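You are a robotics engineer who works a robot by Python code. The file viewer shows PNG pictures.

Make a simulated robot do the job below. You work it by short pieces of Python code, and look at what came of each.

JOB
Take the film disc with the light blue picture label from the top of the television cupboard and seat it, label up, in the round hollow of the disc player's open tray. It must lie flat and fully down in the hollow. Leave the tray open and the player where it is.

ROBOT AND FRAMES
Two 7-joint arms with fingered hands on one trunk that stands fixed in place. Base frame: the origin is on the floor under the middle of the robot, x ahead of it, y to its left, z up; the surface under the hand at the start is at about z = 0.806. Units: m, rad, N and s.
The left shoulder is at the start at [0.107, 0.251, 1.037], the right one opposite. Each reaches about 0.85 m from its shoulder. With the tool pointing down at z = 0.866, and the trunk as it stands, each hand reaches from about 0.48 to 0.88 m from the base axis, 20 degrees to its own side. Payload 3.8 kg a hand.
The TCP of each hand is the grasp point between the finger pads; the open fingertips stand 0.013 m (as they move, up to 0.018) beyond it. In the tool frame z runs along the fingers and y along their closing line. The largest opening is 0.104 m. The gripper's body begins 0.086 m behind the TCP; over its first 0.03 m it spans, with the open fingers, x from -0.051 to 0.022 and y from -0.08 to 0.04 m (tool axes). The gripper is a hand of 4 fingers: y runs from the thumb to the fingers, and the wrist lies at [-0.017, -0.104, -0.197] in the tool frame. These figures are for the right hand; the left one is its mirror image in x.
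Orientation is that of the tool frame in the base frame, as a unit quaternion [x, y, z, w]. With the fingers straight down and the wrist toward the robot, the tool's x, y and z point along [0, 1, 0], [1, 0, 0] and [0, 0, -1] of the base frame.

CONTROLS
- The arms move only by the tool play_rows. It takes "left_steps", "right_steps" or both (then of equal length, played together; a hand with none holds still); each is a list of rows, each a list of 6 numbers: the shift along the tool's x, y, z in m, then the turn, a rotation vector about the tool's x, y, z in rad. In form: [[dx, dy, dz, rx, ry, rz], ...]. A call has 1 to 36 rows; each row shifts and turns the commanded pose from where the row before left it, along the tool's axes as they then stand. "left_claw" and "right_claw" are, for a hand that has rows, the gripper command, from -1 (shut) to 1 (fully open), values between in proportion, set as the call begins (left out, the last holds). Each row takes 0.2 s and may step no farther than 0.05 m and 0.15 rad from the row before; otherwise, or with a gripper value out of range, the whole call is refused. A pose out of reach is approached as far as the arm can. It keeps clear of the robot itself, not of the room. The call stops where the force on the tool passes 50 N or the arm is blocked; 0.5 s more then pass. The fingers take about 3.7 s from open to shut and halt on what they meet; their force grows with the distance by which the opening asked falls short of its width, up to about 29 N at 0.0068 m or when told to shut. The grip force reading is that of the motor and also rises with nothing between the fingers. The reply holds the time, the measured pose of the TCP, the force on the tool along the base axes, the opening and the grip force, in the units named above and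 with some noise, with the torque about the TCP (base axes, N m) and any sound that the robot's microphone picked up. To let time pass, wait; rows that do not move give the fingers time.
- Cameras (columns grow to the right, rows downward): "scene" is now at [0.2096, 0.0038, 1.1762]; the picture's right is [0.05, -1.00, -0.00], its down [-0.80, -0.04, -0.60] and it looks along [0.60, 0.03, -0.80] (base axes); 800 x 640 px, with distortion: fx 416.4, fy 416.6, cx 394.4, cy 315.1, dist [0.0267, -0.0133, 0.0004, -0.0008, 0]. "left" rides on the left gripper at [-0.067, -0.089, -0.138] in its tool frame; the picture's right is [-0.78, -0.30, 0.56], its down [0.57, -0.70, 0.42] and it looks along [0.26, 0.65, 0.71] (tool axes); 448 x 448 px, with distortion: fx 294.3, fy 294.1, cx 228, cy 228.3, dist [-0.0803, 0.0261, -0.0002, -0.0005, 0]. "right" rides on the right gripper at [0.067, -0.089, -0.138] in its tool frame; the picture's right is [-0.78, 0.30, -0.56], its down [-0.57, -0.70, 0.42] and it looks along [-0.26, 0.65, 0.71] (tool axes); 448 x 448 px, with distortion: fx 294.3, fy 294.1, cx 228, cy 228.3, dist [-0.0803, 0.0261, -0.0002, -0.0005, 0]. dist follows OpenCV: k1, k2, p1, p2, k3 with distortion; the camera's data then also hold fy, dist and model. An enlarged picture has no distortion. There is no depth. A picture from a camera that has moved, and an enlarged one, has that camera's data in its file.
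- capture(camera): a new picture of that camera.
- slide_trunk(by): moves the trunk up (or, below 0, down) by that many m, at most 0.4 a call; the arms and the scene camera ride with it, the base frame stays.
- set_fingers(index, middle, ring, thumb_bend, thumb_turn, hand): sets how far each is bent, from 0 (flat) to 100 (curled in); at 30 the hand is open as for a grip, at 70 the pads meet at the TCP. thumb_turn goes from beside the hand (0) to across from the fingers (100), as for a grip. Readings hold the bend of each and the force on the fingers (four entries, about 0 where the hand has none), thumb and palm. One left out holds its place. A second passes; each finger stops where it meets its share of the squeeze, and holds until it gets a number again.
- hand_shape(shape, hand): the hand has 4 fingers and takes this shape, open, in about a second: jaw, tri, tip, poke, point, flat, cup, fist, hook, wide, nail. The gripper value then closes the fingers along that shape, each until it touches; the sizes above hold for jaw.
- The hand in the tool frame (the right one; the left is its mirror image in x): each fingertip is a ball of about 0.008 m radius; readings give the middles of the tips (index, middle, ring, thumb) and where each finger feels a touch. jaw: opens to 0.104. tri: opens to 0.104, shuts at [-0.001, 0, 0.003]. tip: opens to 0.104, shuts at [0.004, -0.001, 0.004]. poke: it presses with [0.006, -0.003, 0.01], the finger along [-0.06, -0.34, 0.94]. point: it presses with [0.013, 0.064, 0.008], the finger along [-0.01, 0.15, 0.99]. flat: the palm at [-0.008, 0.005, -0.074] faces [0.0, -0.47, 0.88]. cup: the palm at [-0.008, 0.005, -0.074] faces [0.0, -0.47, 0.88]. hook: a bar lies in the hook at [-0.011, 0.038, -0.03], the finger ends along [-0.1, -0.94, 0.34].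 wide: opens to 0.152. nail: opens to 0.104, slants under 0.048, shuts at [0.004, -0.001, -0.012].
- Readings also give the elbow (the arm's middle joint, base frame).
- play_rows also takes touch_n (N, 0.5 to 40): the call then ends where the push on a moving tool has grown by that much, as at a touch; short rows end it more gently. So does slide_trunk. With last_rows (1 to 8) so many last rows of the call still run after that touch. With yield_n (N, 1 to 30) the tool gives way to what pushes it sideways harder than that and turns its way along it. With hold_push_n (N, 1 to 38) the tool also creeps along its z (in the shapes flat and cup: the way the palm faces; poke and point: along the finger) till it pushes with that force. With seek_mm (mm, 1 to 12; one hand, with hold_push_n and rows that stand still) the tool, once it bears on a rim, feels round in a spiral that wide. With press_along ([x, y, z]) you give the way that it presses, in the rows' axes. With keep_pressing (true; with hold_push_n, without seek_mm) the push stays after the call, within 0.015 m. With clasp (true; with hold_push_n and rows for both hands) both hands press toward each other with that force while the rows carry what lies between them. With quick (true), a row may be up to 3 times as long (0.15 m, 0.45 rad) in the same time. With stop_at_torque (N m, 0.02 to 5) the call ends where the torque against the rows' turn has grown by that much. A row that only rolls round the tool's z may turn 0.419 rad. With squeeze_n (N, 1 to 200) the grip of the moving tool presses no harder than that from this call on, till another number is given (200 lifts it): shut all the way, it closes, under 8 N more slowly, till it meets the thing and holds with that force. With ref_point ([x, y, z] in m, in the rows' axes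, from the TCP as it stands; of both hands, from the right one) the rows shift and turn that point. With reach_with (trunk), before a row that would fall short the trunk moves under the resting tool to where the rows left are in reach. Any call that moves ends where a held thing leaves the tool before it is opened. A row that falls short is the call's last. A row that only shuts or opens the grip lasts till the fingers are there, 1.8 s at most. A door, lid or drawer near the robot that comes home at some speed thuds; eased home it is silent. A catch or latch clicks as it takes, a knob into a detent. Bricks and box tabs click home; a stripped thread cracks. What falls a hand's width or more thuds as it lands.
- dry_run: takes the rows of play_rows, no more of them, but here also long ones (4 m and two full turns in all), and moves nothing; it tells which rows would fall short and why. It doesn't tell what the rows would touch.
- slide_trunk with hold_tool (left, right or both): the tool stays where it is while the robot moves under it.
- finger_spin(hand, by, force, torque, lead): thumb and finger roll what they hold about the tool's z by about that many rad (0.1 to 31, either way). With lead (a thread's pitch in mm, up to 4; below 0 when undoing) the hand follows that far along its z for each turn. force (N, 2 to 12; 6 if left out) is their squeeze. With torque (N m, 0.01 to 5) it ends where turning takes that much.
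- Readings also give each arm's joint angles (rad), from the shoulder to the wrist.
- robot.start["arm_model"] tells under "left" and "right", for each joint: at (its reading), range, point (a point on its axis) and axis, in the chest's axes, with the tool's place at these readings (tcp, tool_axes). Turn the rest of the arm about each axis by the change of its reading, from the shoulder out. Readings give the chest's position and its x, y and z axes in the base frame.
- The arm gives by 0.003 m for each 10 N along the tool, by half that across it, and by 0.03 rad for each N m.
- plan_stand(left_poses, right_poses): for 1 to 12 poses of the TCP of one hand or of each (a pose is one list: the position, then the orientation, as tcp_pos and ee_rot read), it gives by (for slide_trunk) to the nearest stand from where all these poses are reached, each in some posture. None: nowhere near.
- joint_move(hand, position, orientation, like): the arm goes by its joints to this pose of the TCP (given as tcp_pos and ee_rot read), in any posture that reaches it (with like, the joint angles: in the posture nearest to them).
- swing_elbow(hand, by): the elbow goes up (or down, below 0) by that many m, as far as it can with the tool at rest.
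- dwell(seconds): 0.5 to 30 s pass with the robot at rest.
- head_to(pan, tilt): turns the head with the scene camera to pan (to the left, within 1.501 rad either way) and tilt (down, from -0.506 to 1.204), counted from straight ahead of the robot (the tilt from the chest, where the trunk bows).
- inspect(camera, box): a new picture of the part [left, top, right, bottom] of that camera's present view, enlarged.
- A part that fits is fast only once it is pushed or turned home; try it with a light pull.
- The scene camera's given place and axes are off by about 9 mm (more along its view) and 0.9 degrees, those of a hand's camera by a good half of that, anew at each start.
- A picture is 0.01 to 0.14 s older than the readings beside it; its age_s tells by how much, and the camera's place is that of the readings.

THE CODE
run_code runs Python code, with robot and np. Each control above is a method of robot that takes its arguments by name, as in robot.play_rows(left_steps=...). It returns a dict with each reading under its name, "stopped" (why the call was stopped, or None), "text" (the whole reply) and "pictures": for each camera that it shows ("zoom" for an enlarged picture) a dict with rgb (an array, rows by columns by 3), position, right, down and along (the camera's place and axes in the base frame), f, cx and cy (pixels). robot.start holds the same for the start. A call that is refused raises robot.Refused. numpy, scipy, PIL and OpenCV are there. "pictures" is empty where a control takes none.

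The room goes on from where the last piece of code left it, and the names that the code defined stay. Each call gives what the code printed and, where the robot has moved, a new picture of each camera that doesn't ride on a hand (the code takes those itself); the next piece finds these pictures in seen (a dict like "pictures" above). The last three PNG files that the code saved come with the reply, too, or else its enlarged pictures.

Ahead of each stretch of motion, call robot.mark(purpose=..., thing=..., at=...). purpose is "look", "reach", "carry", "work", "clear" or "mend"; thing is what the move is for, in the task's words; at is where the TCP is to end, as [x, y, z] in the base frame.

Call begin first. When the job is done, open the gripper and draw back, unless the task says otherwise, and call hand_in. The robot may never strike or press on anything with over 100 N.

Request:
begin()

```text
The code runs in /workdir/runs/start0.
time: 0.0
left_tcp_pos: [0.5341, 0.2672, 1.0763]
left_ee_rot: [0.707, 0.707, -0.001, -0.001]
left_ft_force: [0.2, 0.1, -0.1]
left_torque: [-0.01, -0.02, -0.01]
left_finger_gap: 0.1038
left_grip_force: 0.0
left_shape: jaw
left_bend: [30.0, 30.0, 30.0, 30.0, 98.0]
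left_finger forces: [0.1, 0.0, 0.0, 0.0, 0.1, 0.1]
left_fingertips: [[-0.0118, 0.0592, 0.0027], [0.0106, 0.0602, 0.0037], [0.0342, 0.0597, 0.0002], [-0.0005, -0.0604, 0.0008]]
left_joint angles: [1.813, 0.824, -0.731, 1.944, 1.271, -2.016, 0.871]
left_elbow: [0.3385, 0.4759, 1.0586]
right_tcp_pos: [0.535, -0.31, 1.0776]
right_ee_rot: [0.708, 0.706, 0.0, 0.0]
right_ft_force: [0.3, -0.1, -0.5]
right_torque: [0.02, -0.01, -0.02]
right_finger_gap: 0.1039
right_grip_force: 0.1
right_shape: jaw
right_bend: [30.0, 30.0, 30.0, 30.0, 98.0]
right_finger forces: [0.1, 0.0, 0.0, 0.0, 0.1, 0.1]
right_fingertips: [[0.0118, 0.0592, 0.003], [-0.0104, 0.0608, 0.0036], [-0.0353, 0.0587, -0.0004], [0.0004, -0.0604, 0.0016]]
right_joint angles: [1.81, 0.942, -0.733, 1.918, -1.833, 1.953, -2.372]
right_elbow: [0.3134, -0.4981, 1.0599]
trunk travel left (down, up): [-0.191, 0.565]
chest position: [0.0929, -0.001, 1.0392]
chest axes: [[0.9715, -0.0004, -0.237], [0.0004, 1.0, 0.0001], [0.237, -0.0002, 0.9715]]
head pan, tilt: [0.051, 0.923]
at 0 s; pictures: scene
```

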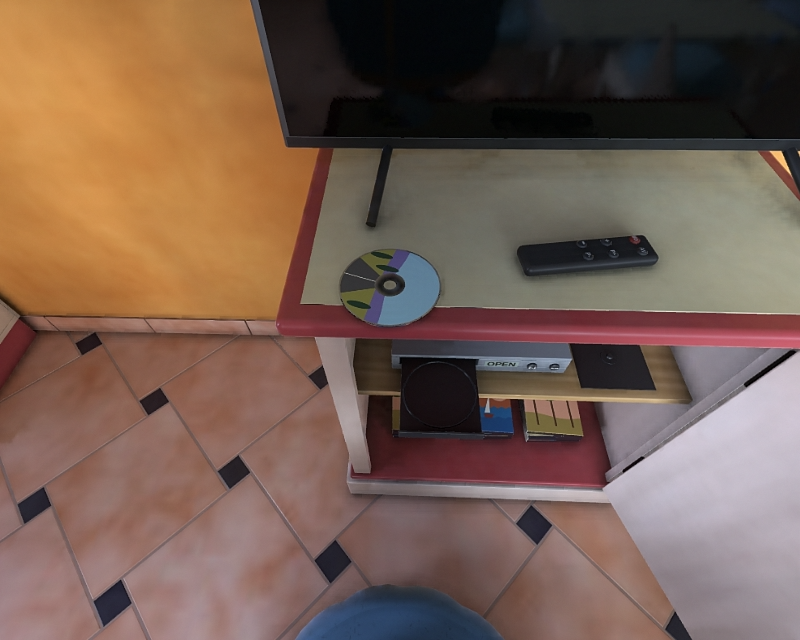

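```python
import numpy as np, cv2
from PIL import Image
print(robot.start.keys())
for k,v in robot.start.items():
    if k not in('pictures','text'): print(k,v)
p=robot.start['pictures']['scene']
print({k:v for k,v in p.items() if k!='rgb'})
z1=robot.inspect(camera='scene',box=[310,220,470,350])
z2=robot.inspect(camera='scene',box=[370,320,530,450])
Image.fromarray(z1['pictures']['zoom']['rgb']).save('a.png')
Image.fromarray(z2['pictures']['zoom']['rgb']).save('b.png')
print({k:v for k,v in z1['pictures']['zoom'].items() if k!='rgb'}, z1['pictures']['zoom']['rgb'].shape)
l0=robot.capture(camera='left'); r0=robot.capture(camera='right')
Image.fromarray(np.hstack([l0['pictures']['left']['rgb'],r0['pictures']['right']['rgb']])).save('c.png')
print({k:v for k,v in l0['pictures']['left'].items() if k!='rgb'})
print({k:v for k,v in r0['pictures']['right'].items() if k!='rgb'})
```

```text
dict_keys(['stopped', 'text', 'time', 'left_tcp_pos', 'left_ee_rot', 'left_ft_force', 'left_torque', 'left_finger_gap', 'left_grip_force', 'left_shape', 'left_bend', 'left_finger forces', 'left_fingertips', 'left_joint angles', 'left_elbow', 'right_tcp_pos', 'right_ee_rot', 'right_ft_force', 'right_torque', 'right_finger_gap', 'right_grip_force', 'right_shape', 'right_bend', 'right_finger forces', 'right_fingertips', 'right_joint angles', 'right_elbow', 'trunk travel left (down, up)', 'chest position', 'chest axes', 'head pan, tilt', 'pictures', 'arm_model'])
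stopped None
time 0.0
left_tcp_pos [0.5341, 0.2672, 1.0763]
left_ee_rot [0.707, 0.707, -0.001, -0.001]
left_ft_force [0.2, 0.1, -0.1]
left_torque [-0.01, -0.02, -0.01]
left_finger_gap 0.1038
left_grip_force 0.0
left_shape jaw
left_bend [30.0, 30.0, 30.0, 30.0, 98.0]
left_finger forces [0.1, 0.0, 0.0, 0.0, 0.1, 0.1]
left_fingertips [[-0.0118, 0.0592, 0.0027], [0.0106, 0.0602, 0.0037], [0.0342, 0.0597, 0.0002], [-0.0005, -0.0604, 0.0008]]
left_joint angles [1.813, 0.824, -0.731, 1.944, 1.271, -2.016, 0.871]
left_elbow [0.3385, 0.4759, 1.0586]
right_tcp_pos [0.535, -0.31, 1.0776]
right_ee_rot [0.708, 0.706, 0.0, 0.0]
right_ft_force [0.3, -0.1, -0.5]
right_torque [0.02, -0.01, -0.02]
right_finger_gap 0.1039
right_grip_force 0.1
right_shape jaw
right_bend [30.0, 30.0, 30.0, 30.0, 98.0]
right_finger forces [0.1, 0.0, 0.0, 0.0, 0.1, 0.1]
right_fingertips [[0.0118, 0.0592, 0.003], [-0.0104, 0.0608, 0.0036], [-0.0353, 0.0587, -0.0004], [0.0004, -0.0604, 0.0016]]
right_joint angles [1.81, 0.942, -0.733, 1.918, -1.833, 1.953, -2.372]
right_elbow [0.3134, -0.4981, 1.0599]
trunk travel left (down, up) [-0.191, 0.565]
chest position [0.0929, -0.001, 1.0392]
chest axes [[0.9715, -0.0004, -0.237], [0.0004, 1.0, 0.0001], [0.237, -0.0002, 0.9715]]
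head pan, tilt [0.051, 0.923]
arm_model {'left': {'at': [1.8141, 0.82449, -0.73199, 1.94482, 1.27077, -2.01603, 0.87109], 'range': [[-1.15192, 2.96706], [-0.40143, 2.56563], [-2.56563, 2.56563], [0.03491, 2.51327], [-2.86234, 2.86234], [-2.00713, 2.00713], [-3.00197, 3.00197]], 'point': [[0.0153, 0.1818, 0.0001], [0.0153, 0.2508, 0.0001], [0.0789, 0.3218, 0.0162], [0.2362, 0.4741, 0.0787], [0.2606, 0.4236, 0.1612], [0.2671, 0.2839, 0.3074], [0.3098, 0.2839, 0.2727]], 'axis': [[0.0, -1.0, 0.0001], [-0.2452, 0.0001, 0.9695], [-0.6582, -0.7342, -0.1664], [0.6934, -0.5051, -0.5139], [-0.0325, 0.6905, -0.7226], [-0.4828, -0.6439, -0.5935], [-0.7758, 0.0, 0.631]], 'slides': [False, False, False, False, False, False, False], 'tcp': [0.4157, 0.2671, 0.1416], 'tool_axes': [[0.0001, 1.0, 0.0], [0.9708, -0.0001, 0.2398], [0.2398, 0.0, -0.9708]]}, 'right': {'at': [1.8106, 0.94178, -0.73374, 1.91742, -1.83329, 1.95337, -2.37173], 'range': [[-1.15192, 2.96706], [-0.40143, 2.56563], [-2.56563, 2.56563], [0.03491, 2.51327], [-2.86234, 2.86234], [-2.00713, 2.00713], [-3.00197, 3.00197]], 'point': [[0.0153, -0.1815, 0.0002], [0.0153, -0.2505, 0.0002], [0.0705, -0.3287, 0.014], [0.2095, -0.4996, 0.0713], [0.2414, -0.4566, 0.1554], [0.268, -0.3261, 0.3077], [0.3107, -0.3261, 0.273]], 'axis': [[0.0, -1.0, 0.0001], [0.2418, -0.0001, -0.9703], [0.5708, -0.8086, 0.1423], [-0.7446, -0.4369, 0.5046], [0.1314, 0.6453, 0.7525], [-0.4387, 0.7186, -0.5396], [0.7756, -0.0004, -0.6312]], 'slides': [False, False, False, False, False, False, False], 'tcp': [0.4165, -0.3093, 0.142], 'tool_axes': [[0.0008, 1.0, 0.0004], [0.9709, -0.0008, 0.2396], [0.2396, 0.0002, -0.9709]]}}
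{'position': array([0.2096, 0.0038, 1.1762]), 'right': array([ 4.950e-02, -9.988e-01, -3.000e-04]), 'down': array([-0.7992, -0.0394, -0.5998]), 'along': array([ 0.599 ,  0.03  , -0.8002]), 'f': 416.4, 'cx': 394.4, 'cy': 315.1, 'fy': 416.6, 'dist': array([ 0.0267, -0.0133,  0.0004, -0.0008,  0.    ]), 'model': 'radial', 'age_s': 0.085}
{'position': array([0.2096, 0.0038, 1.1762]), 'right': array([ 4.950e-02, -9.988e-01, -3.000e-04]), 'down': array([-0.7992, -0.0394, -0.5998]), 'along': array([ 0.599 ,  0.03  , -0.8002]), 'f': 2053.0, 'cx': 421.3, 'cy': 467.9, 'age_s': 0.085} (640, 800, 3)
{'position': array([0.4454, 0.1981, 1.2133]), 'right': array([-0.2979, -0.7751, -0.5572]), 'down': array([-0.7003,  0.5741, -0.4242]), 'along': array([ 0.6487,  0.2638, -0.7139]), 'f': 294.3, 'cx': 228.0, 'cy': 228.3, 'fy': 294.1, 'dist': array([-0.0803,  0.0261, -0.0002, -0.0005,  0.    ]), 'model': 'radial', 'age_s': 0.094}
{'position': array([ 0.4465, -0.2438,  1.2141]), 'right': array([ 0.2964, -0.7767,  0.5558]), 'down': array([-0.7043, -0.5708, -0.4221]), 'along': array([ 0.6451, -0.2663, -0.7162]), 'f': 294.3, 'cx': 228.0, 'cy': 228.3, 'fy': 294.1, 'dist': array([-0.0803,  0.0261, -0.0002, -0.0005,  0.    ]), 'model': 'radial', 'age_s': 0.078}
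at 0 s; pictures: a.png, b.png, c.png
```

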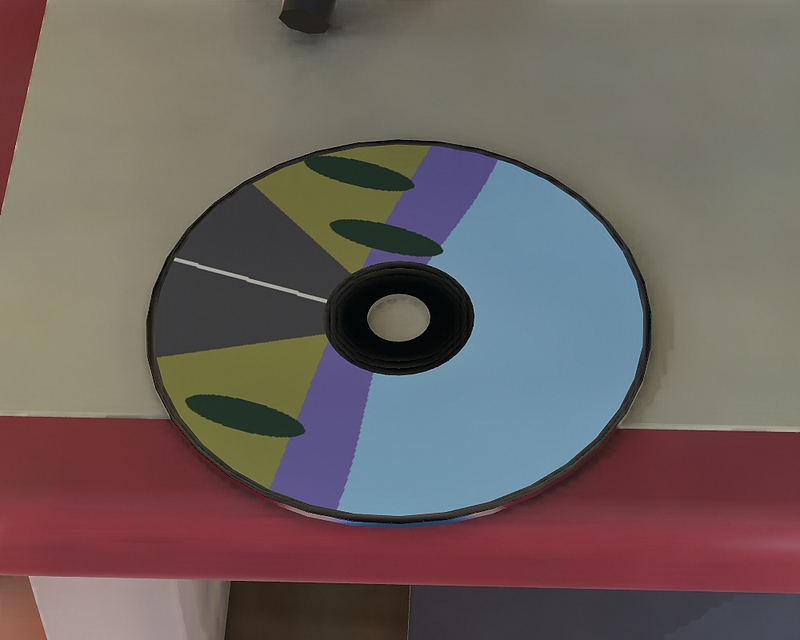

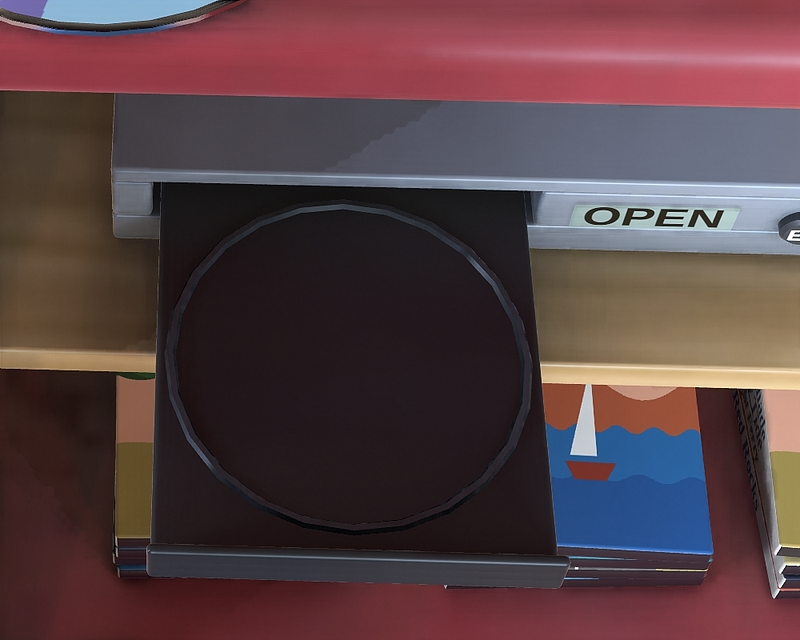

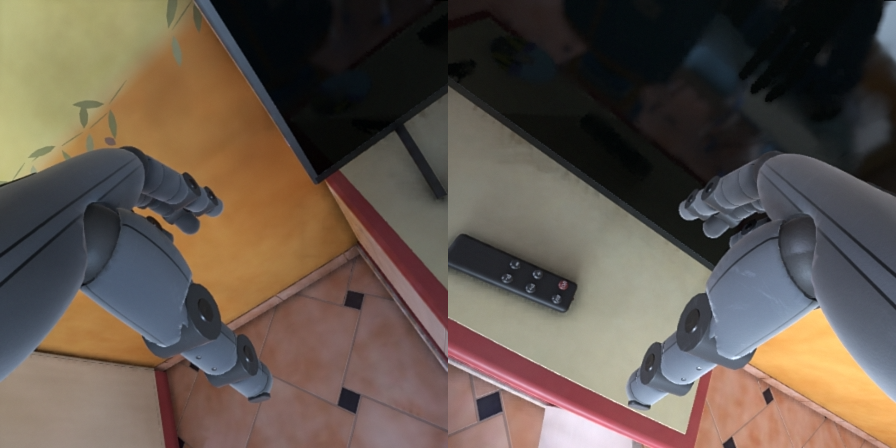

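```python
Z={}
for n,b in dict(a=[335,260,415,335],b=[375,260,455,335],c=[330,235,450,335]).items():
    z=robot.inspect(camera='scene',box=b)['pictures']['zoom']; Z[n]=z
    Image.fromarray(z['rgb']).save(n+'.png'); print(n,z['f'],z['cx'],z['cy'],z['rgb'].shape)
```

```text
a 3556.1 565.1 469.9 (640, 800, 3)
b 3556.1 224.0 469.9 (640, 800, 3)
c 2668.5 427.9 512.3 (640, 800, 3)
at 0 s; pictures: a.png, b.png, c.png
```

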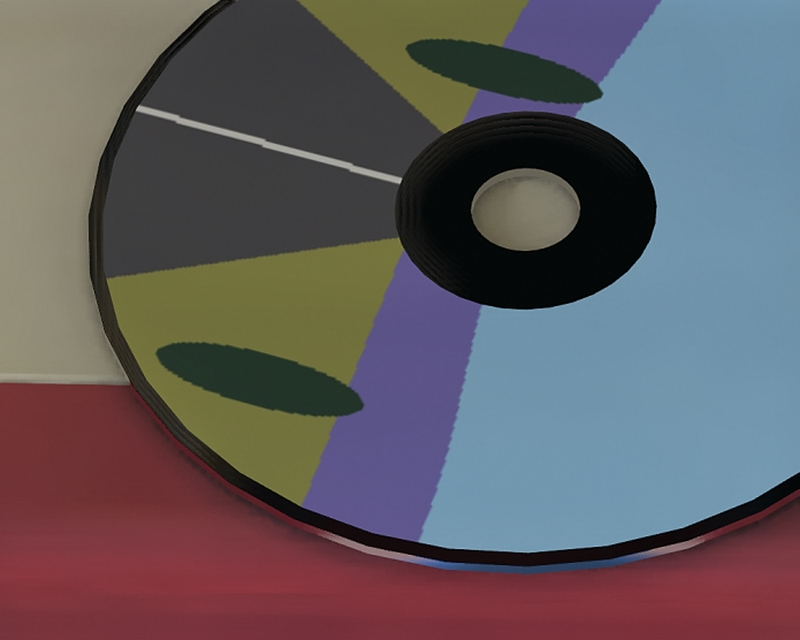

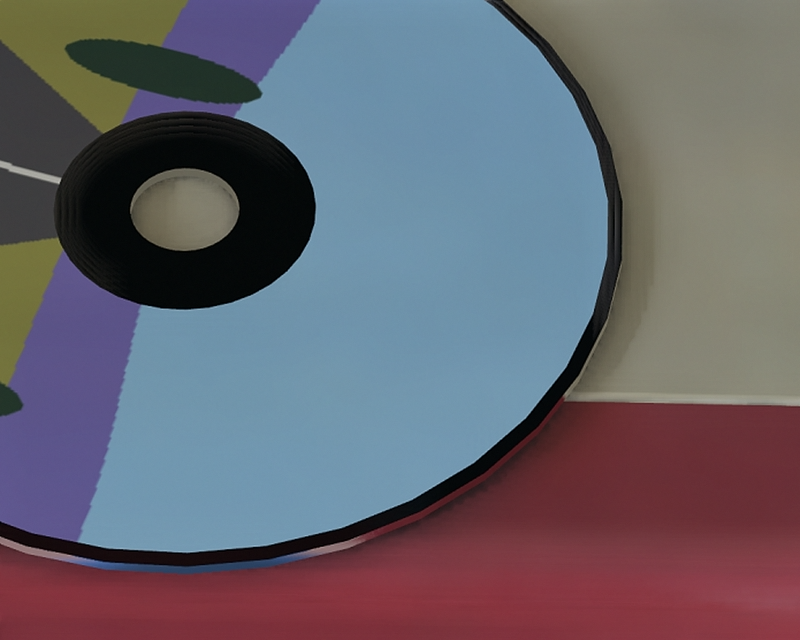

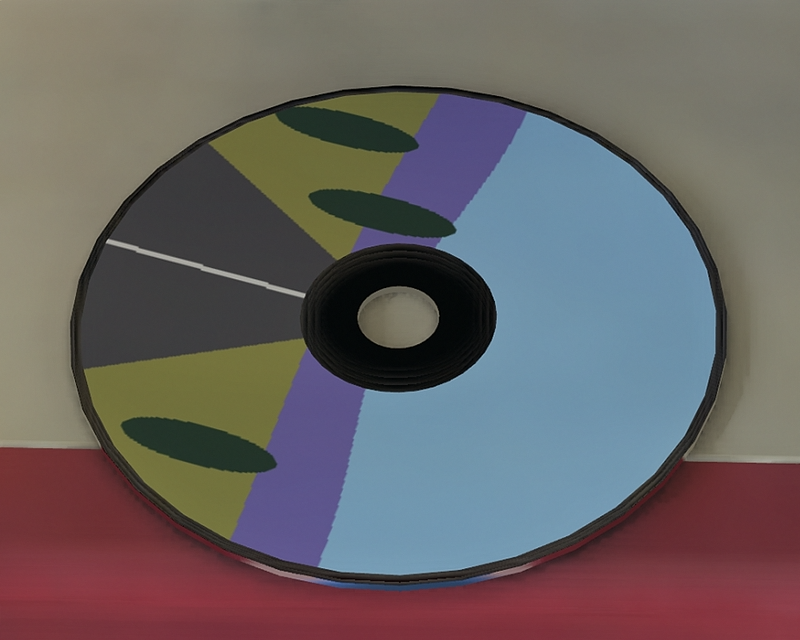

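```python
from scipy.spatial.transform import Rotation as Rot
from scipy.optimize import least_squares
np.set_printoptions(precision=4,suppress=True)
def ray(p,u,v):
    if 'dist' in p and p.get('dist') is not None:
        K=np.array([[p['f'],0,p['cx']],[0,p.get('fy',p['f']),p['cy']],[0,0,1]])
        x,y=cv2.undistortPoints(np.array([[[u,v]]],float),K,np.array(p['dist'],float))[0,0]
    else:
        x=(u-p['cx'])/p['f']; y=(v-p['cy'])/p['f']
    return np.array(p['along'])+x*np.array(p['right'])+y*np.array(p['down'])
def onz(p,u,v,z):
    d=ray(p,u,v); o=np.array(p['position']); return o+d*(z-o[2])/d[2]
def proj(p,X):
    X=np.atleast_2d(X)-np.array(p['position'])
    c=np.stack([X@p['right'],X@p['down'],X@p['along']],1)
    K=np.array([[p['f'],0,p['cx']],[0,p.get('fy',p['f']),p['cy']],[0,0,1]])
    d=np.array(p['dist'],float) if p.get('dist') is not None else np.zeros(5)
    return cv2.projectPoints(c.astype(float),np.zeros(3),np.zeros(3),K,d)[0][:,0]
def circ(P):
    P=np.array(P)[:,:2]
    A=np.c_[2*P,np.ones(len(P))]; s=np.linalg.lstsq(A,(P**2).sum(1),rcond=None)[0]
    r=np.sqrt(s[2]+s[0]**2+s[1]**2); return s[:2],r,np.linalg.norm(P-s[:2],axis=1)-r
c=Z['c']
pts=[(71,320),(727,320),(400,86),(398,581),(104,450),(686,460),(200,140),(600,142)]
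for zt in (0.8075,):
    print(circ([onz(c,u,v,zt) for u,v in pts]))
    print('hole',circ([onz(c,u,v,zt) for u,v in [(358,317),(439,317),(398,286),(398,348)]]))
S0=robot.start['pictures']['scene']
for n,(u,v) in dict(inlayL=(301,303),inlayR=(799,313),edgeL=(280,335),edgeR=(799,348),backL=(320,150),tvfoot=(371,226),remL=(520,260),remR=(657,250)).items():
    print(n,onz(S0,u,v,0.806))
T0=z2['pictures']['zoom']
rp=[(167,355),(531,370),(345,201),(352,533),(215,470),(487,270),(205,260),(490,482)]
for zt in (0.48,0.5,0.52,0.54):
    print(zt,circ([onz(T0,u,v,zt) for u,v in rp])[:2], onz(T0,148,546,zt),onz(T0,568,558,zt),onz(T0,160,185,zt),onz(T0,527,192,zt))
print('floor',onz(S0,349,492,0),onz(S0,608,502,0))
for n,b in dict(a=[385,345,495,445],b=[270,290,470,500],c=[540,300,800,640]).items():
    z=robot.inspect(camera='scene',box=b)['pictures']['zoom']; Z['t'+n]=z
    im=z['rgb']
    if n=='a': im=(255*(im/255.)**0.55).astype(np.uint8)
    Image.fromarray(im).save(n+'.png')
```

```text
(array([0.5297, 0.0251]), np.float64(0.059724950649901846), array([ 0.0001,  0.0002,  0.0004, -0.0008,  0.0003,  0.0006, -0.0002,
       -0.0007]))
hole (array([0.5299, 0.0252]), np.float64(0.007444766429200083), array([-0., -0.,  0.,  0.]))
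inlayL [0.4986 0.1243 0.806 ]
inlayR [ 0.5118 -0.4279  0.806 ]
edgeL [0.4541 0.1386 0.806 ]
edgeR [ 0.465  -0.4039  0.806 ]
backL [0.8046 0.1504 0.806 ]
tvfoot [0.6321 0.0558 0.806 ]
remL [ 0.5789 -0.1325  0.806 ]
remR [ 0.6043 -0.3046  0.806 ]
0.48 (array([ 0.5574, -0.0615]), np.float64(0.06721561833920114)) [0.4819 0.0098 0.48  ] [ 0.4848 -0.1368  0.48  ] [0.6288 0.0114 0.48  ] [ 0.6327 -0.1324  0.48  ]
0.5 (array([ 0.5474, -0.0596]), np.float64(0.06528468991807818)) [0.4741 0.0096 0.5   ] [ 0.4769 -0.1327  0.5   ] [0.6168 0.0112 0.5   ] [ 0.6206 -0.1285  0.5   ]
0.52 (array([ 0.5374, -0.0578]), np.float64(0.06335376149695864)) [0.4663 0.0095 0.52  ] [ 0.469  -0.1287  0.52  ] [0.6047 0.011  0.52  ] [ 0.6084 -0.1246  0.52  ]
0.54 (array([ 0.5274, -0.0559]), np.float64(0.061422833075840406)) [0.4584 0.0093 0.54  ] [ 0.4611 -0.1246  0.54  ] [0.5927 0.0108 0.54  ] [ 0.5963 -0.1207  0.54  ]
floor [0.4955 0.1395 0.    ] [ 0.5061 -0.5426  0.    ]
at 0 s; pictures: a.png, b.png, c.png
```

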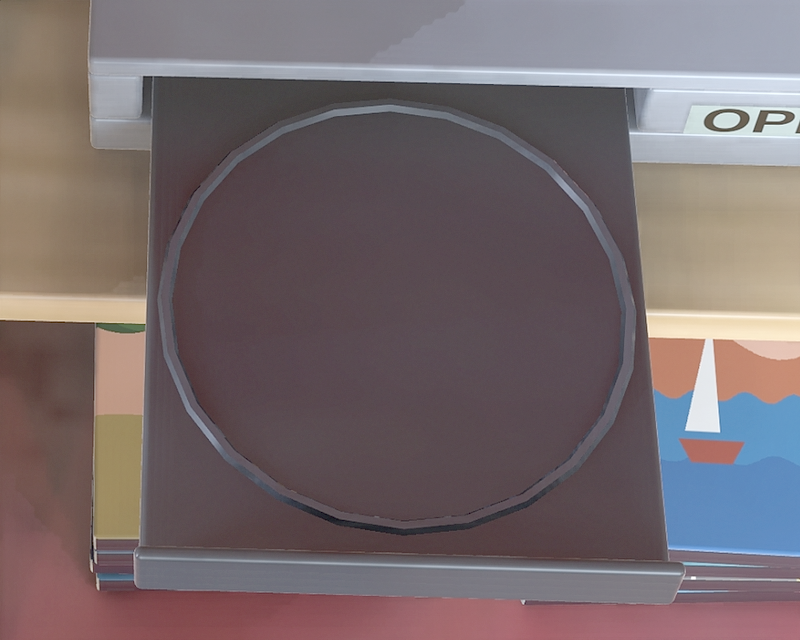

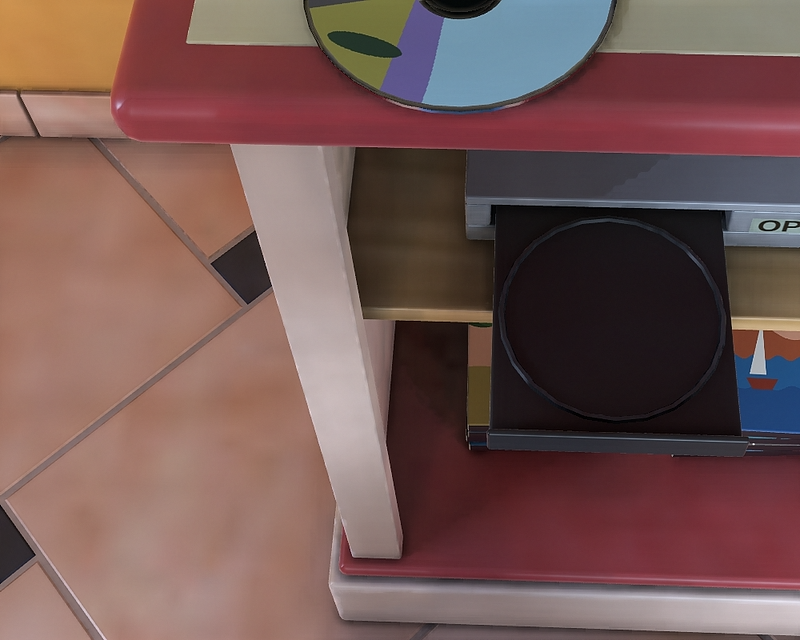

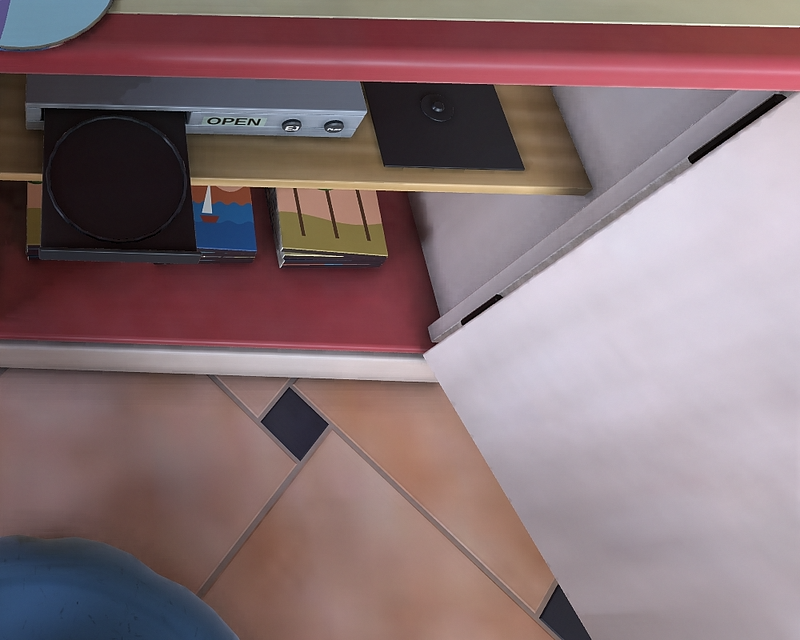

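```python
a=robot.inspect(camera='left',box=[190,320,290,420])['pictures']['zoom']
b=robot.inspect(camera='left',box=[135,150,235,250])['pictures']['zoom']
print(a['rgb'].shape)
Image.fromarray(a['rgb']).save('a.png');Image.fromarray(b['rgb']).save('b.png')
c=robot.inspect(camera='left',box=[0,0,448,448])['pictures']['zoom']
Image.fromarray(c['rgb']).save('c.png')
st=robot.start
R=Rot.from_quat(st['left_ee_rot']).as_matrix()
tips=np.array(st['left_fingertips'])@R.T+st['left_tcp_pos']
print(proj(a,tips[3]),proj(b,tips[:3]),a['f'],b['f'],(tips-a['position'])@a['along'])
print('door',onz(S0,604,488,0.08),onz(S0,690,640,0.08),onz(S0,799,349,0.6))
print('left furn',onz(S0,35,332,0),onz(S0,0,390,0))
```

```text
(448, 448, 3)
[[310.0178 328.0384]] [[351.7511 281.1811]
 [251.8616 358.6349]
 [136.3003 431.426 ]] 1241.4 1302.1 [0.2109 0.2182 0.2216 0.1347]
door [ 0.5184 -0.5041  0.08  ] [ 0.2258 -0.6053  0.08  ] [ 0.6052 -0.6298  0.6   ]
left furn [0.9594 1.2578 0.    ] [0.7439 1.243  0.    ]
at 0 s; pictures: a.png, b.png, c.png
```

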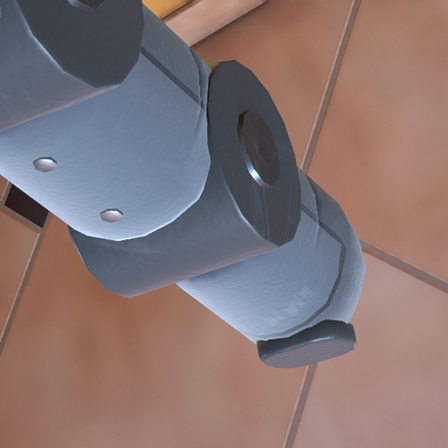

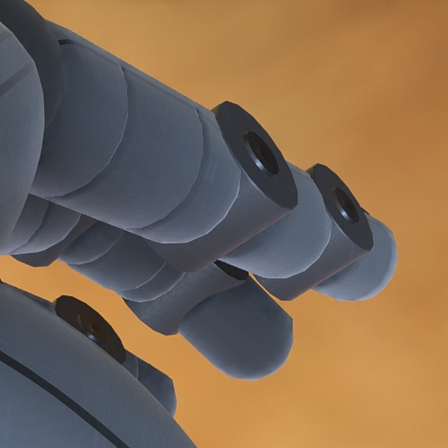

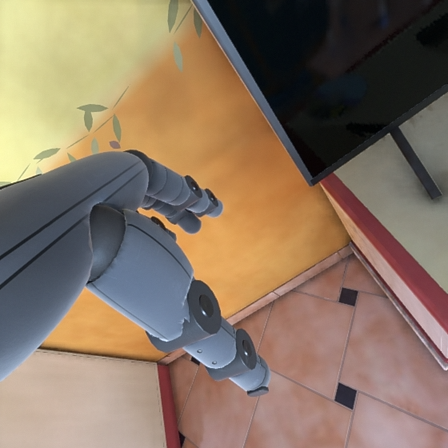

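```python
tb=Z['tb']
for n,(u,v) in dict(sil1=(112,100),sil2=(130,0),in1=(187,42),in2=(193,0),fr1=(140,141),fr2=(790,156),stileBL=(352,558),stileBR=(402,558),stileTL=(233,145),stileTR=(321,147)).items():
    print(n,onz(tb,u,v,0.806),onz(tb,u,v,0.796),onz(tb,u,v,0.09))
a=robot.inspect(camera='right',box=[0,270,178,448])['pictures']['zoom']; Z['ra']=a
b=robot.inspect(camera='left',box=[300,120,448,268])['pictures']['zoom']; Z['lb']=b
c=robot.inspect(camera='scene',box=[265,285,345,349])['pictures']['zoom']; Z['corner']=c
Image.fromarray(a['rgb']).resize((896,896),Image.BICUBIC).save('a.png');Image.fromarray(b['rgb']).resize((896,896),Image.BICUBIC).save('b.png');Image.fromarray(c['rgb']).save('c.png')
def Rdown(yaw):
    return Rot.from_euler('z',yaw,degrees=True).as_matrix()@np.array([[0,1,0],[1,0,0],[0,0,-1.]])
def pose(p,R): return list(map(float,p))+list(map(float,Rot.from_matrix(R).as_quat()))
for yaw in (0,20,45):
    r=robot.plan_stand(right_poses=[pose([0.53,0.025,0.82],Rdown(45)),pose([0.495,0.125,0.81],Rdown(45)),pose([0.37,-0.06,0.8],Rdown(yaw)),pose([0.39,-0.06,0.56],Rdown(yaw)),pose([0.547,-0.06,0.505],Rdown(yaw))])
    print(yaw,r['text'])
```

```text
sil1 [0.47   0.1466 0.806 ] [0.477  0.1504 0.796 ] [0.9736 0.4227 0.09  ]
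sil2 [0.5167 0.15   0.806 ] [0.525 0.154 0.796] [1.1106 0.4328 0.09  ]
in1 [0.4976 0.1246 0.806 ] [0.5053 0.1279 0.796 ] [1.0545 0.3584 0.09  ]
in2 [0.5179 0.1261 0.806 ] [0.5262 0.1294 0.796 ] [1.1141 0.3627 0.09  ]
fr1 [0.453  0.1329 0.806 ] [0.4595 0.1364 0.796 ] [0.9236 0.3826 0.09  ]
fr2 [ 0.4579 -0.0933  0.806 ] [ 0.4646 -0.096   0.796 ] [ 0.938  -0.2812  0.09  ]
stileBL [0.3152 0.0437 0.806 ] [0.3181 0.0448 0.796 ] [0.5195 0.121  0.09  ]
stileBR [0.3159 0.0296 0.806 ] [0.3188 0.0303 0.796 ] [0.5215 0.0796 0.09  ]
stileTL [0.4529 0.1002 0.806 ] [0.4595 0.1028 0.796 ] [0.9234 0.2866 0.09  ]
stileTR [0.4536 0.0694 0.806 ] [0.4602 0.0712 0.796 ] [0.9254 0.1963 0.09  ]
0 by: None
20 by: None
45 by: None
at 0 s; pictures: scene, a.png, b.png, c.png
```

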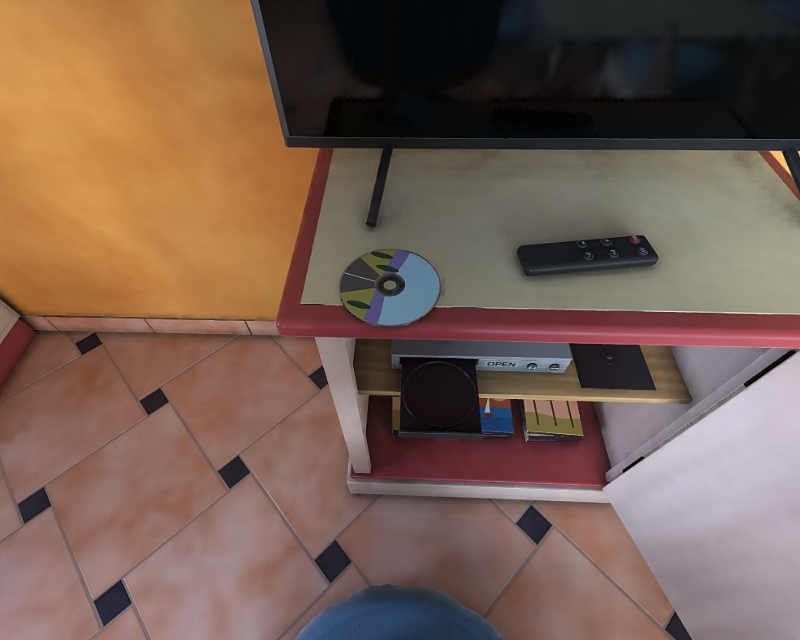

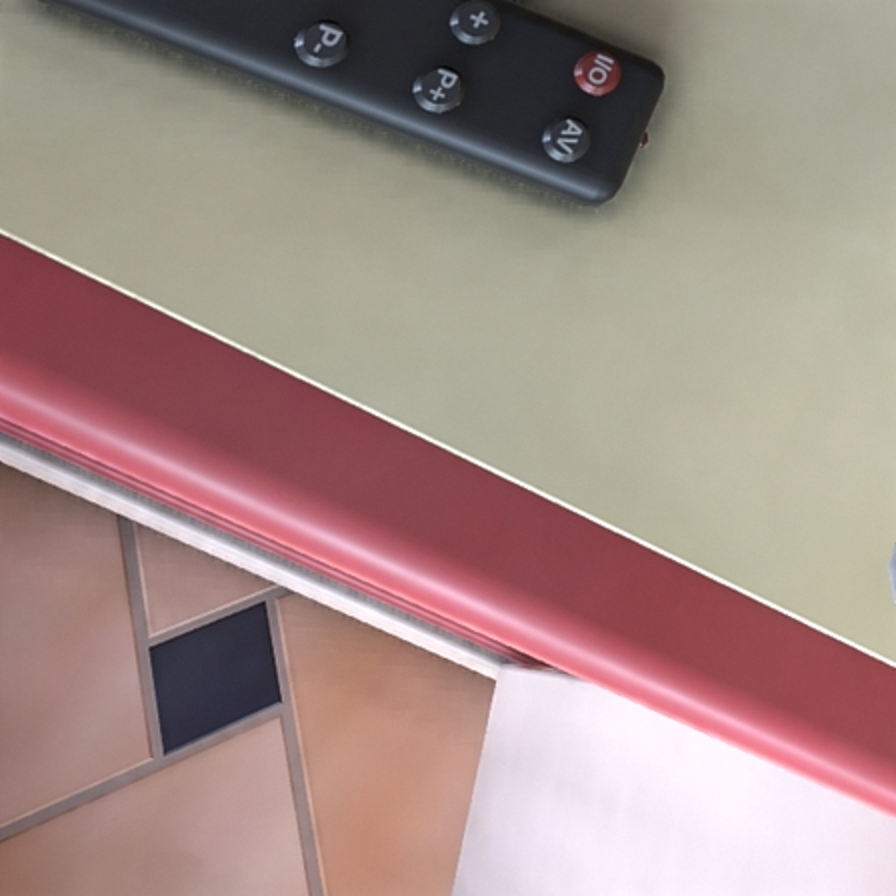

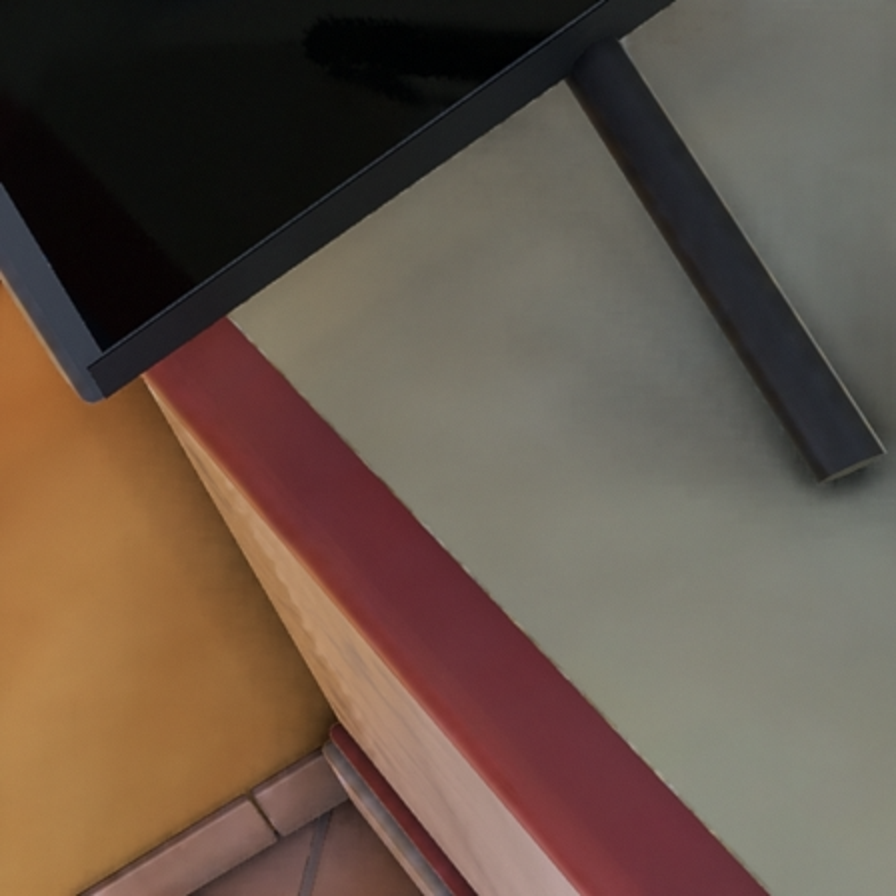

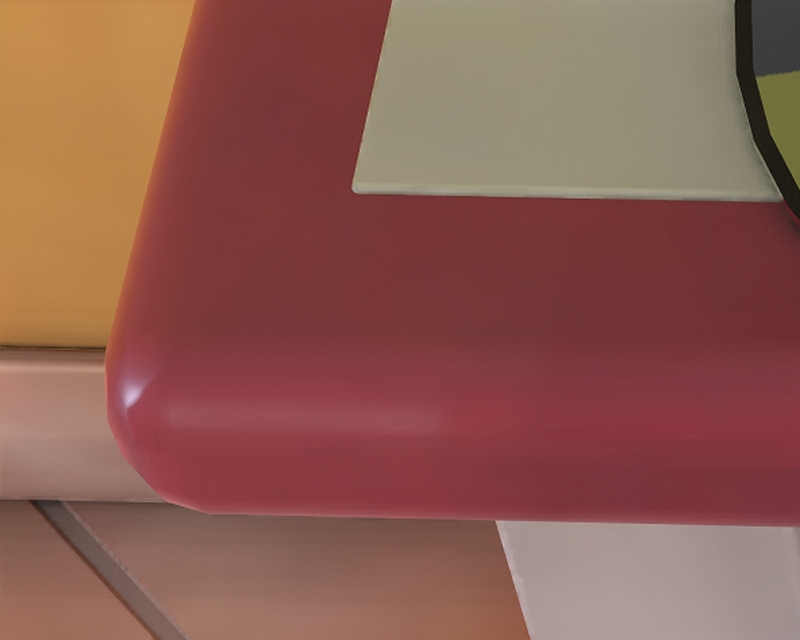

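```python
a=Z['ra']
for n,(u,v),z in [('in',(0,233),.806),('in',(896,667),.806),('edge',(0,417),.796),('edge',(896,817),.796),('edge',(580,680),.796)]:
    print(n,onz(a,u/2,v/2,z))
c=Z['corner']
print(onz(c,352,190,.806),onz(c,600,197,.806),onz(c,600,189,.806),onz(c,600,345,.806),onz(c,600,522,.806))
for yaw in (-20,0,20,45,70):
    out=[]
    for p in ([0.53,0.025,0.82],[0.495,0.125,0.81],[0.37,-0.06,0.8],[0.39,-0.06,0.56],[0.547,-0.06,0.505]):
        out.append((robot.plan_stand(right_poses=[pose(p,Rdown(yaw))])['text'],robot.plan_stand(left_poses=[pose(p,Rdown(-yaw))])['text']))
    print(yaw,out)
```

```text
in [ 0.5032 -0.1828  0.806 ]
in [ 0.5042 -0.4307  0.806 ]
edge [ 0.4731 -0.2074  0.796 ]
edge [ 0.4745 -0.4506  0.796 ]
edge [ 0.4732 -0.3543  0.796 ]
[0.4972 0.1249 0.806 ] [0.4976 0.0967 0.806 ] [0.4987 0.0968 0.806 ] [0.477  0.0936 0.806 ] [0.4537 0.0901 0.806 ]
-20 [('by: 0.0', 'by: 0.0'), ('by: 0.0', 'by: 0.0'), ('by: 0.0', 'by: 0.0'), ('by: 0.0', 'by: 0.0'), ('by: -0.1', 'by: -0.1')]
0 [('by: 0.0', 'by: 0.0'), ('by: 0.0', 'by: 0.0'), ('by: 0.1', 'by: 0.0'), ('by: 0.0', 'by: 0.0'), ('by: -0.1', 'by: -0.1')]
20 [('by: 0.0', 'by: 0.0'), ('by: 0.0', 'by: 0.0'), ('by: 0.1', 'by: 0.0'), ('by: 0.0', 'by: 0.0'), ('by: 0.0', 'by: -0.1')]
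45 [('by: 0.0', 'by: 0.0'), ('by: 0.0', 'by: 0.0'), ('by: 0.1', 'by: 0.0'), ('by: 0.0', 'by: 0.0'), ('by: -0.1', 'by: -0.1')]
70 [('by: 0.0', 'by: 0.0'), ('by: 0.0', 'by: 0.0'), ('by: 0.0', 'by: 0.0'), ('by: 0.0', 'by: 0.0'), ('by: -0.1', 'by: -0.1')]
at 0 s; pictures: scene
```

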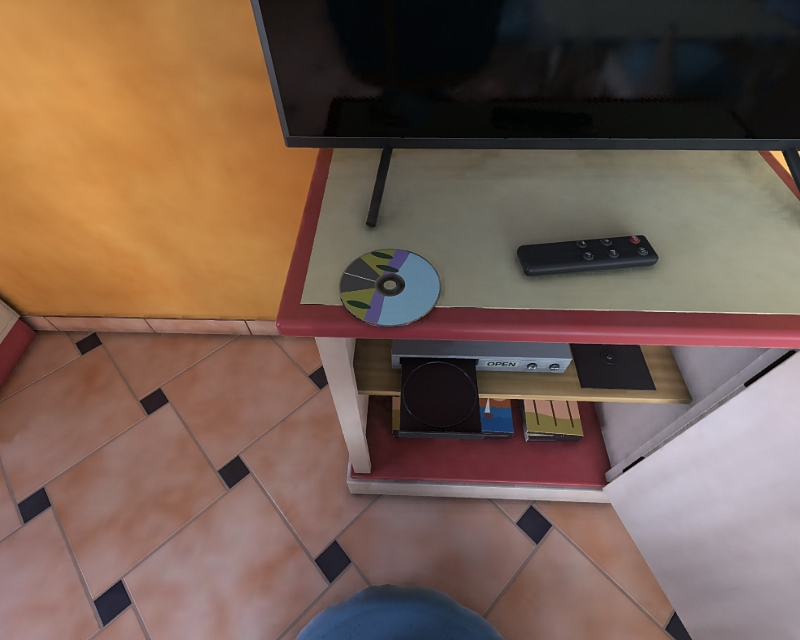

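```python
from scipy.spatial.transform import Slerp
def cur(s,h='right'):
    return np.array(s[h+'_tcp_pos'],float),Rot.from_quat(s[h+'_ee_rot']).as_matrix()
def rows_from(p0,R0,poses):
    rows=[]
    for p,R in poses:
        p=np.array(p,float)
        rows.append([float(x) for x in list(R0.T@(p-p0))+list(Rot.from_matrix(R0.T@R).as_rotvec())]); p0,R0=p,R
    return rows
AM=robot.start['arm_model']
def fk(q,h,s):
    m=AM[h]; R=np.eye(3); t=np.zeros(3); pts=[]; axs=[]
    for i in range(7):
        p=np.array(m['point'][i]); a=np.array(m['axis'][i]); a=a/np.linalg.norm(a)
        pts.append(R@p+t); axs.append(R@a)
        Ri=Rot.from_rotvec(a*(q[i]-m['at'][i])).as_matrix()
        t=t+R@(p-Ri@p); R=R@Ri
    C=np.array(s['chest axes']).T; c=np.array(s['chest position'])
    return C@(R@np.array(m['tcp'])+t)+c, C@R@np.array(m['tool_axes']).T, np.array(pts)@C.T+c
p,R,pts=fk(st['right_joint angles'],'right',st); print(p,R,pts)
def ik(p,R,h,s,q0):
    lo,hi=np.array(AM[h]['range']).T
    def f(q):
        pp,RR,_=fk(q,h,s); return np.r_[(pp-p)*10,Rot.from_matrix(RR@R.T).as_rotvec()*2,0.02*(q-q0)]
    r=least_squares(f,np.clip(q0,lo+1e-3,hi-1e-3),bounds=(lo,hi)); return r.x,np.linalg.norm(r.fun[:6])
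route=[([0.495,-0.035,0.85],Rdown(40)),([0.495,-0.035,0.81],Rdown(40)),([0.459,0.071,0.81],Rdown(40)),([0.489,0.134,0.825],Rdown(60)),([0.489,0.134,0.805],Rdown(60)),([0.485,0.13,0.84],Rdown(60)),([0.385,0.06,0.83],Rdown(60)),([0.375,0.0,0.7],Rdown(45)),([0.40,-0.06,0.56],Rdown(20)),([0.547,-0.06,0.53],Rdown(10)),([0.547,-0.06,0.505],Rdown(10))]
p0,R0=cur(st)
print(robot.dry_run(right_steps=rows_from(p0,R0,route))['text'])
q=np.array(st['right_joint angles'])
for p,R in route:
    p=np.array(p)
    sl=Slerp([0,1],Rot.from_matrix([R0,R]))
    for t in (.25,.5,.75,1):
        q,e=ik(p0+(p-p0)*t,sl(t).as_matrix(),'right',st,q)
    p0,R0=p,R
    pts=fk(q,'right',st)[2]; print(p,q,round(e,4),'elbow',pts[3],'wrist',pts[5])
```

```text
[ 0.531  -0.3104  1.0784] [[ 0.0005  1.      0.003 ]
 [ 1.     -0.0005  0.0005]
 [ 0.0005  0.003  -1.    ]] [[ 0.1077 -0.1825  1.0358]
 [ 0.1077 -0.2515  1.0357]
 [ 0.1646 -0.3297  1.036 ]
 [ 0.3131 -0.5008  1.0587]
 [ 0.364  -0.4578  1.1328]
 [ 0.4259 -0.3273  1.2745]
 [ 0.4592 -0.3273  1.2307]]
right hand would fall short: row 9, 10 (row 9: joint 5 at its end (1 is at the shoulder); short by 0.083 m and 0.227 rad; another posture of the arm reaches the last pose; with reach_with the robot looks for a place from which the rows are in reach)
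right fingertips at the last pose, as now bent (base frame): [[0.601, -0.037, 0.502], [0.606, -0.06, 0.501], [0.609, -0.083, 0.505], [0.486, -0.07, 0.504]]
[ 0.495 -0.035  0.85 ] [ 1.4039  0.5184 -1.0969  2.1551 -2.1885  1.5087 -2.4013] 0.0001 elbow [ 0.3827 -0.3886  0.9336] wrist [ 0.4258 -0.1151  1.0465]
[ 0.495 -0.035  0.81 ] [ 1.3268  0.5378 -1.1495  2.1509 -2.2809  1.4398 -2.4116] 0.0 elbow [ 0.3712 -0.3937  0.9126] wrist [ 0.4258 -0.115   1.0065]
[0.459 0.071 0.81 ] [ 1.3608  0.2068 -1.2569  2.0492 -2.4179  1.5681 -2.2303] 0.0 elbow [ 0.4017 -0.2904  0.9058] wrist [ 0.3898 -0.0091  1.0065]
[0.489 0.134 0.825] [ 1.436   0.0697 -1.2264  1.7291 -2.2004  1.3443 -2.674 ] 0.0001 elbow [ 0.413  -0.2464  0.9282] wrist [0.4513 0.0351 1.0215]
[0.489 0.134 0.805] [ 1.4032  0.0778 -1.2516  1.724  -2.2314  1.312  -2.6791] 0.0 elbow [ 0.4091 -0.2488  0.9176] wrist [0.4514 0.0351 1.0015]
[0.485 0.13  0.84 ] [ 1.4573  0.0754 -1.2069  1.756  -2.1782  1.375  -2.66  ] 0.0 elbow [ 0.4155 -0.2484  0.9353] wrist [0.4474 0.0311 1.0365]
[0.385 0.06  0.83 ] [ 1.3672  0.2641 -1.2301  2.2534 -2.2414  1.5268 -2.4099] 0.0 elbow [ 0.4003 -0.309   0.9095] wrist [ 0.3474 -0.0389  1.0265]
[0.375 0.    0.7  ] [ 1.0695  0.4937 -1.4399  2.3354 -2.7194  1.4216 -2.2421] 0.0001 elbow [ 0.331  -0.3786  0.8387] wrist [ 0.3131 -0.0858  0.8965]
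[ 0.4  -0.06  0.56] [ 1.7334  0.0683 -2.5656  2.0455 -2.8623  1.1522 -0.8113] 0.1061 elbow [ 0.4278 -0.2575  0.9878] wrist [ 0.3122 -0.0989  0.7623]
[ 0.547 -0.06   0.53 ] [ 1.7022  0.0615 -2.5598  1.5466 -2.7321  0.7834 -0.879 ] 0.0001 elbow [ 0.4262 -0.2552  0.9779] wrist [ 0.4471 -0.0947  0.7265]
[ 0.547 -0.06   0.505] [ 1.6306  0.0476 -2.5656  1.4606 -2.7625  0.7618 -0.8739] 0.0 elbow [ 0.4213 -0.2509  0.9552] wrist [ 0.4471 -0.0947  0.7015]
at 0 s; pictures: scene
```

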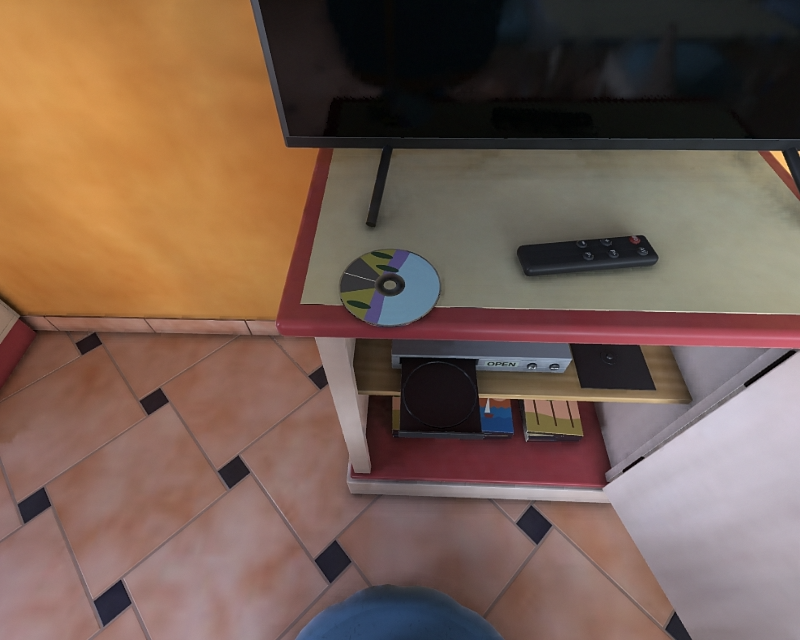

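```python
def check(route,h,s,dry=True):
    p0,R0=cur(s,h)
    if dry: print(robot.dry_run(**{h+'_steps':rows_from(p0,R0,route)})['text'])
    q=np.array(s[h+'_joint angles'])
    for p,R in route:
        p=np.array(p)
        sl=Slerp([0,1],Rot.from_matrix([R0,R]))
        for t in (.25,.5,.75,1):
            q,e=ik(p0+(p-p0)*t,sl(t).as_matrix(),h,s,q)
        p0,R0=p,R
        pts=fk(q,h,s)[2]; print(p,np.round(q,2),round(e,3),'elbow',np.round(pts[3],3),'wrist',np.round(pts[5],3))
route=[([0.475,-0.025,0.85],Rdown(30)),([0.475,-0.025,0.81],Rdown(30)),([0.44,0.08,0.81],Rdown(30)),([0.496,0.13,0.825],Rdown(50)),([0.496,0.13,0.805],Rdown(50)),([0.49,0.13,0.84],Rdown(50)),([0.38,0.10,0.83],Rdown(0)),([0.37,0.05,0.7],Rdown(-20)),([0.40,-0.04,0.56],Rdown(-20)),([0.547,-0.06,0.53],Rdown(-15)),([0.547,-0.06,0.505],Rdown(-15))]
check(route,'left',st)
```

```text
left hand would fall short: row 7, 8 (row 7: joint 4 at its end (1 is at the shoulder); short by 0.032 m and 0.244 rad; another posture of the arm reaches the last pose; with reach_with the robot looks for a place from which the rows are in reach)
left fingertips at the last pose, as now bent (base frame): [[0.601, -0.087, 0.503], [0.608, -0.065, 0.502], [0.614, -0.042, 0.506], [0.489, -0.045, 0.505]]
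[ 0.475 -0.025  0.85 ] [ 1.85  0.03 -1.57  1.89  1.13 -2.01  2.27] 0.0 elbow [0.431 0.231 1.05 ] wrist [ 0.376 -0.063  1.047]
[ 0.475 -0.025  0.81 ] [ 1.79  0.03 -1.65  1.88  1.07 -1.96  2.3 ] 0.0 elbow [0.431 0.23  1.028] wrist [ 0.376 -0.063  1.007]
[0.44 0.08 0.81] [ 1.79  0.34 -1.66  2.28  1.07 -2.    2.39] 0.0 elbow [0.422 0.33  1.028] wrist [0.341 0.042 1.007]
[0.496 0.13  0.825] [ 1.85  0.43 -1.67  2.09  1.18 -2.01  2.46] 0.0 elbow [0.413 0.359 1.047] wrist [0.416 0.061 1.022]
[0.496 0.13  0.805] [ 1.82  0.43 -1.7   2.09  1.14 -1.98  2.47] 0.0 elbow [0.413 0.358 1.036] wrist [0.416 0.061 1.002]
[0.49 0.13 0.84] [ 1.9   0.43 -1.67  2.12  1.24 -2.01  2.48] 0.0 elbow [0.412 0.359 1.063] wrist [0.41  0.061 1.037]
[0.38 0.1  0.83] [ 1.95  0.47 -1.7   2.51  1.1  -1.74  2.03] 0.243 elbow [0.406 0.371 1.075] wrist [0.301 0.093 1.033]
[0.37 0.05 0.7 ] [ 1.72  0.39 -2.11  2.46  0.43 -1.48  1.93] 0.0 elbow [0.413 0.35  0.994] wrist [0.278 0.102 0.897]
[ 0.4  -0.04  0.56] [ 1.43  0.09 -2.18  1.86  0.29 -1.28  1.93] 0.0 elbow [0.402 0.256 0.9  ] wrist [0.308 0.012 0.757]
[ 0.547 -0.06   0.53 ] [ 1.42 -0.01 -2.12  1.28  0.5  -0.9   1.72] 0.0 elbow [0.401 0.221 0.902] wrist [ 0.45  -0.017  0.727]
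[ 0.547 -0.06   0.505] [ 1.37 -0.04 -2.14  1.18  0.47 -0.85  1.72] 0.0 elbow [0.392 0.212 0.885] wrist [ 0.45  -0.017  0.702]
at 0 s; pictures: scene
```

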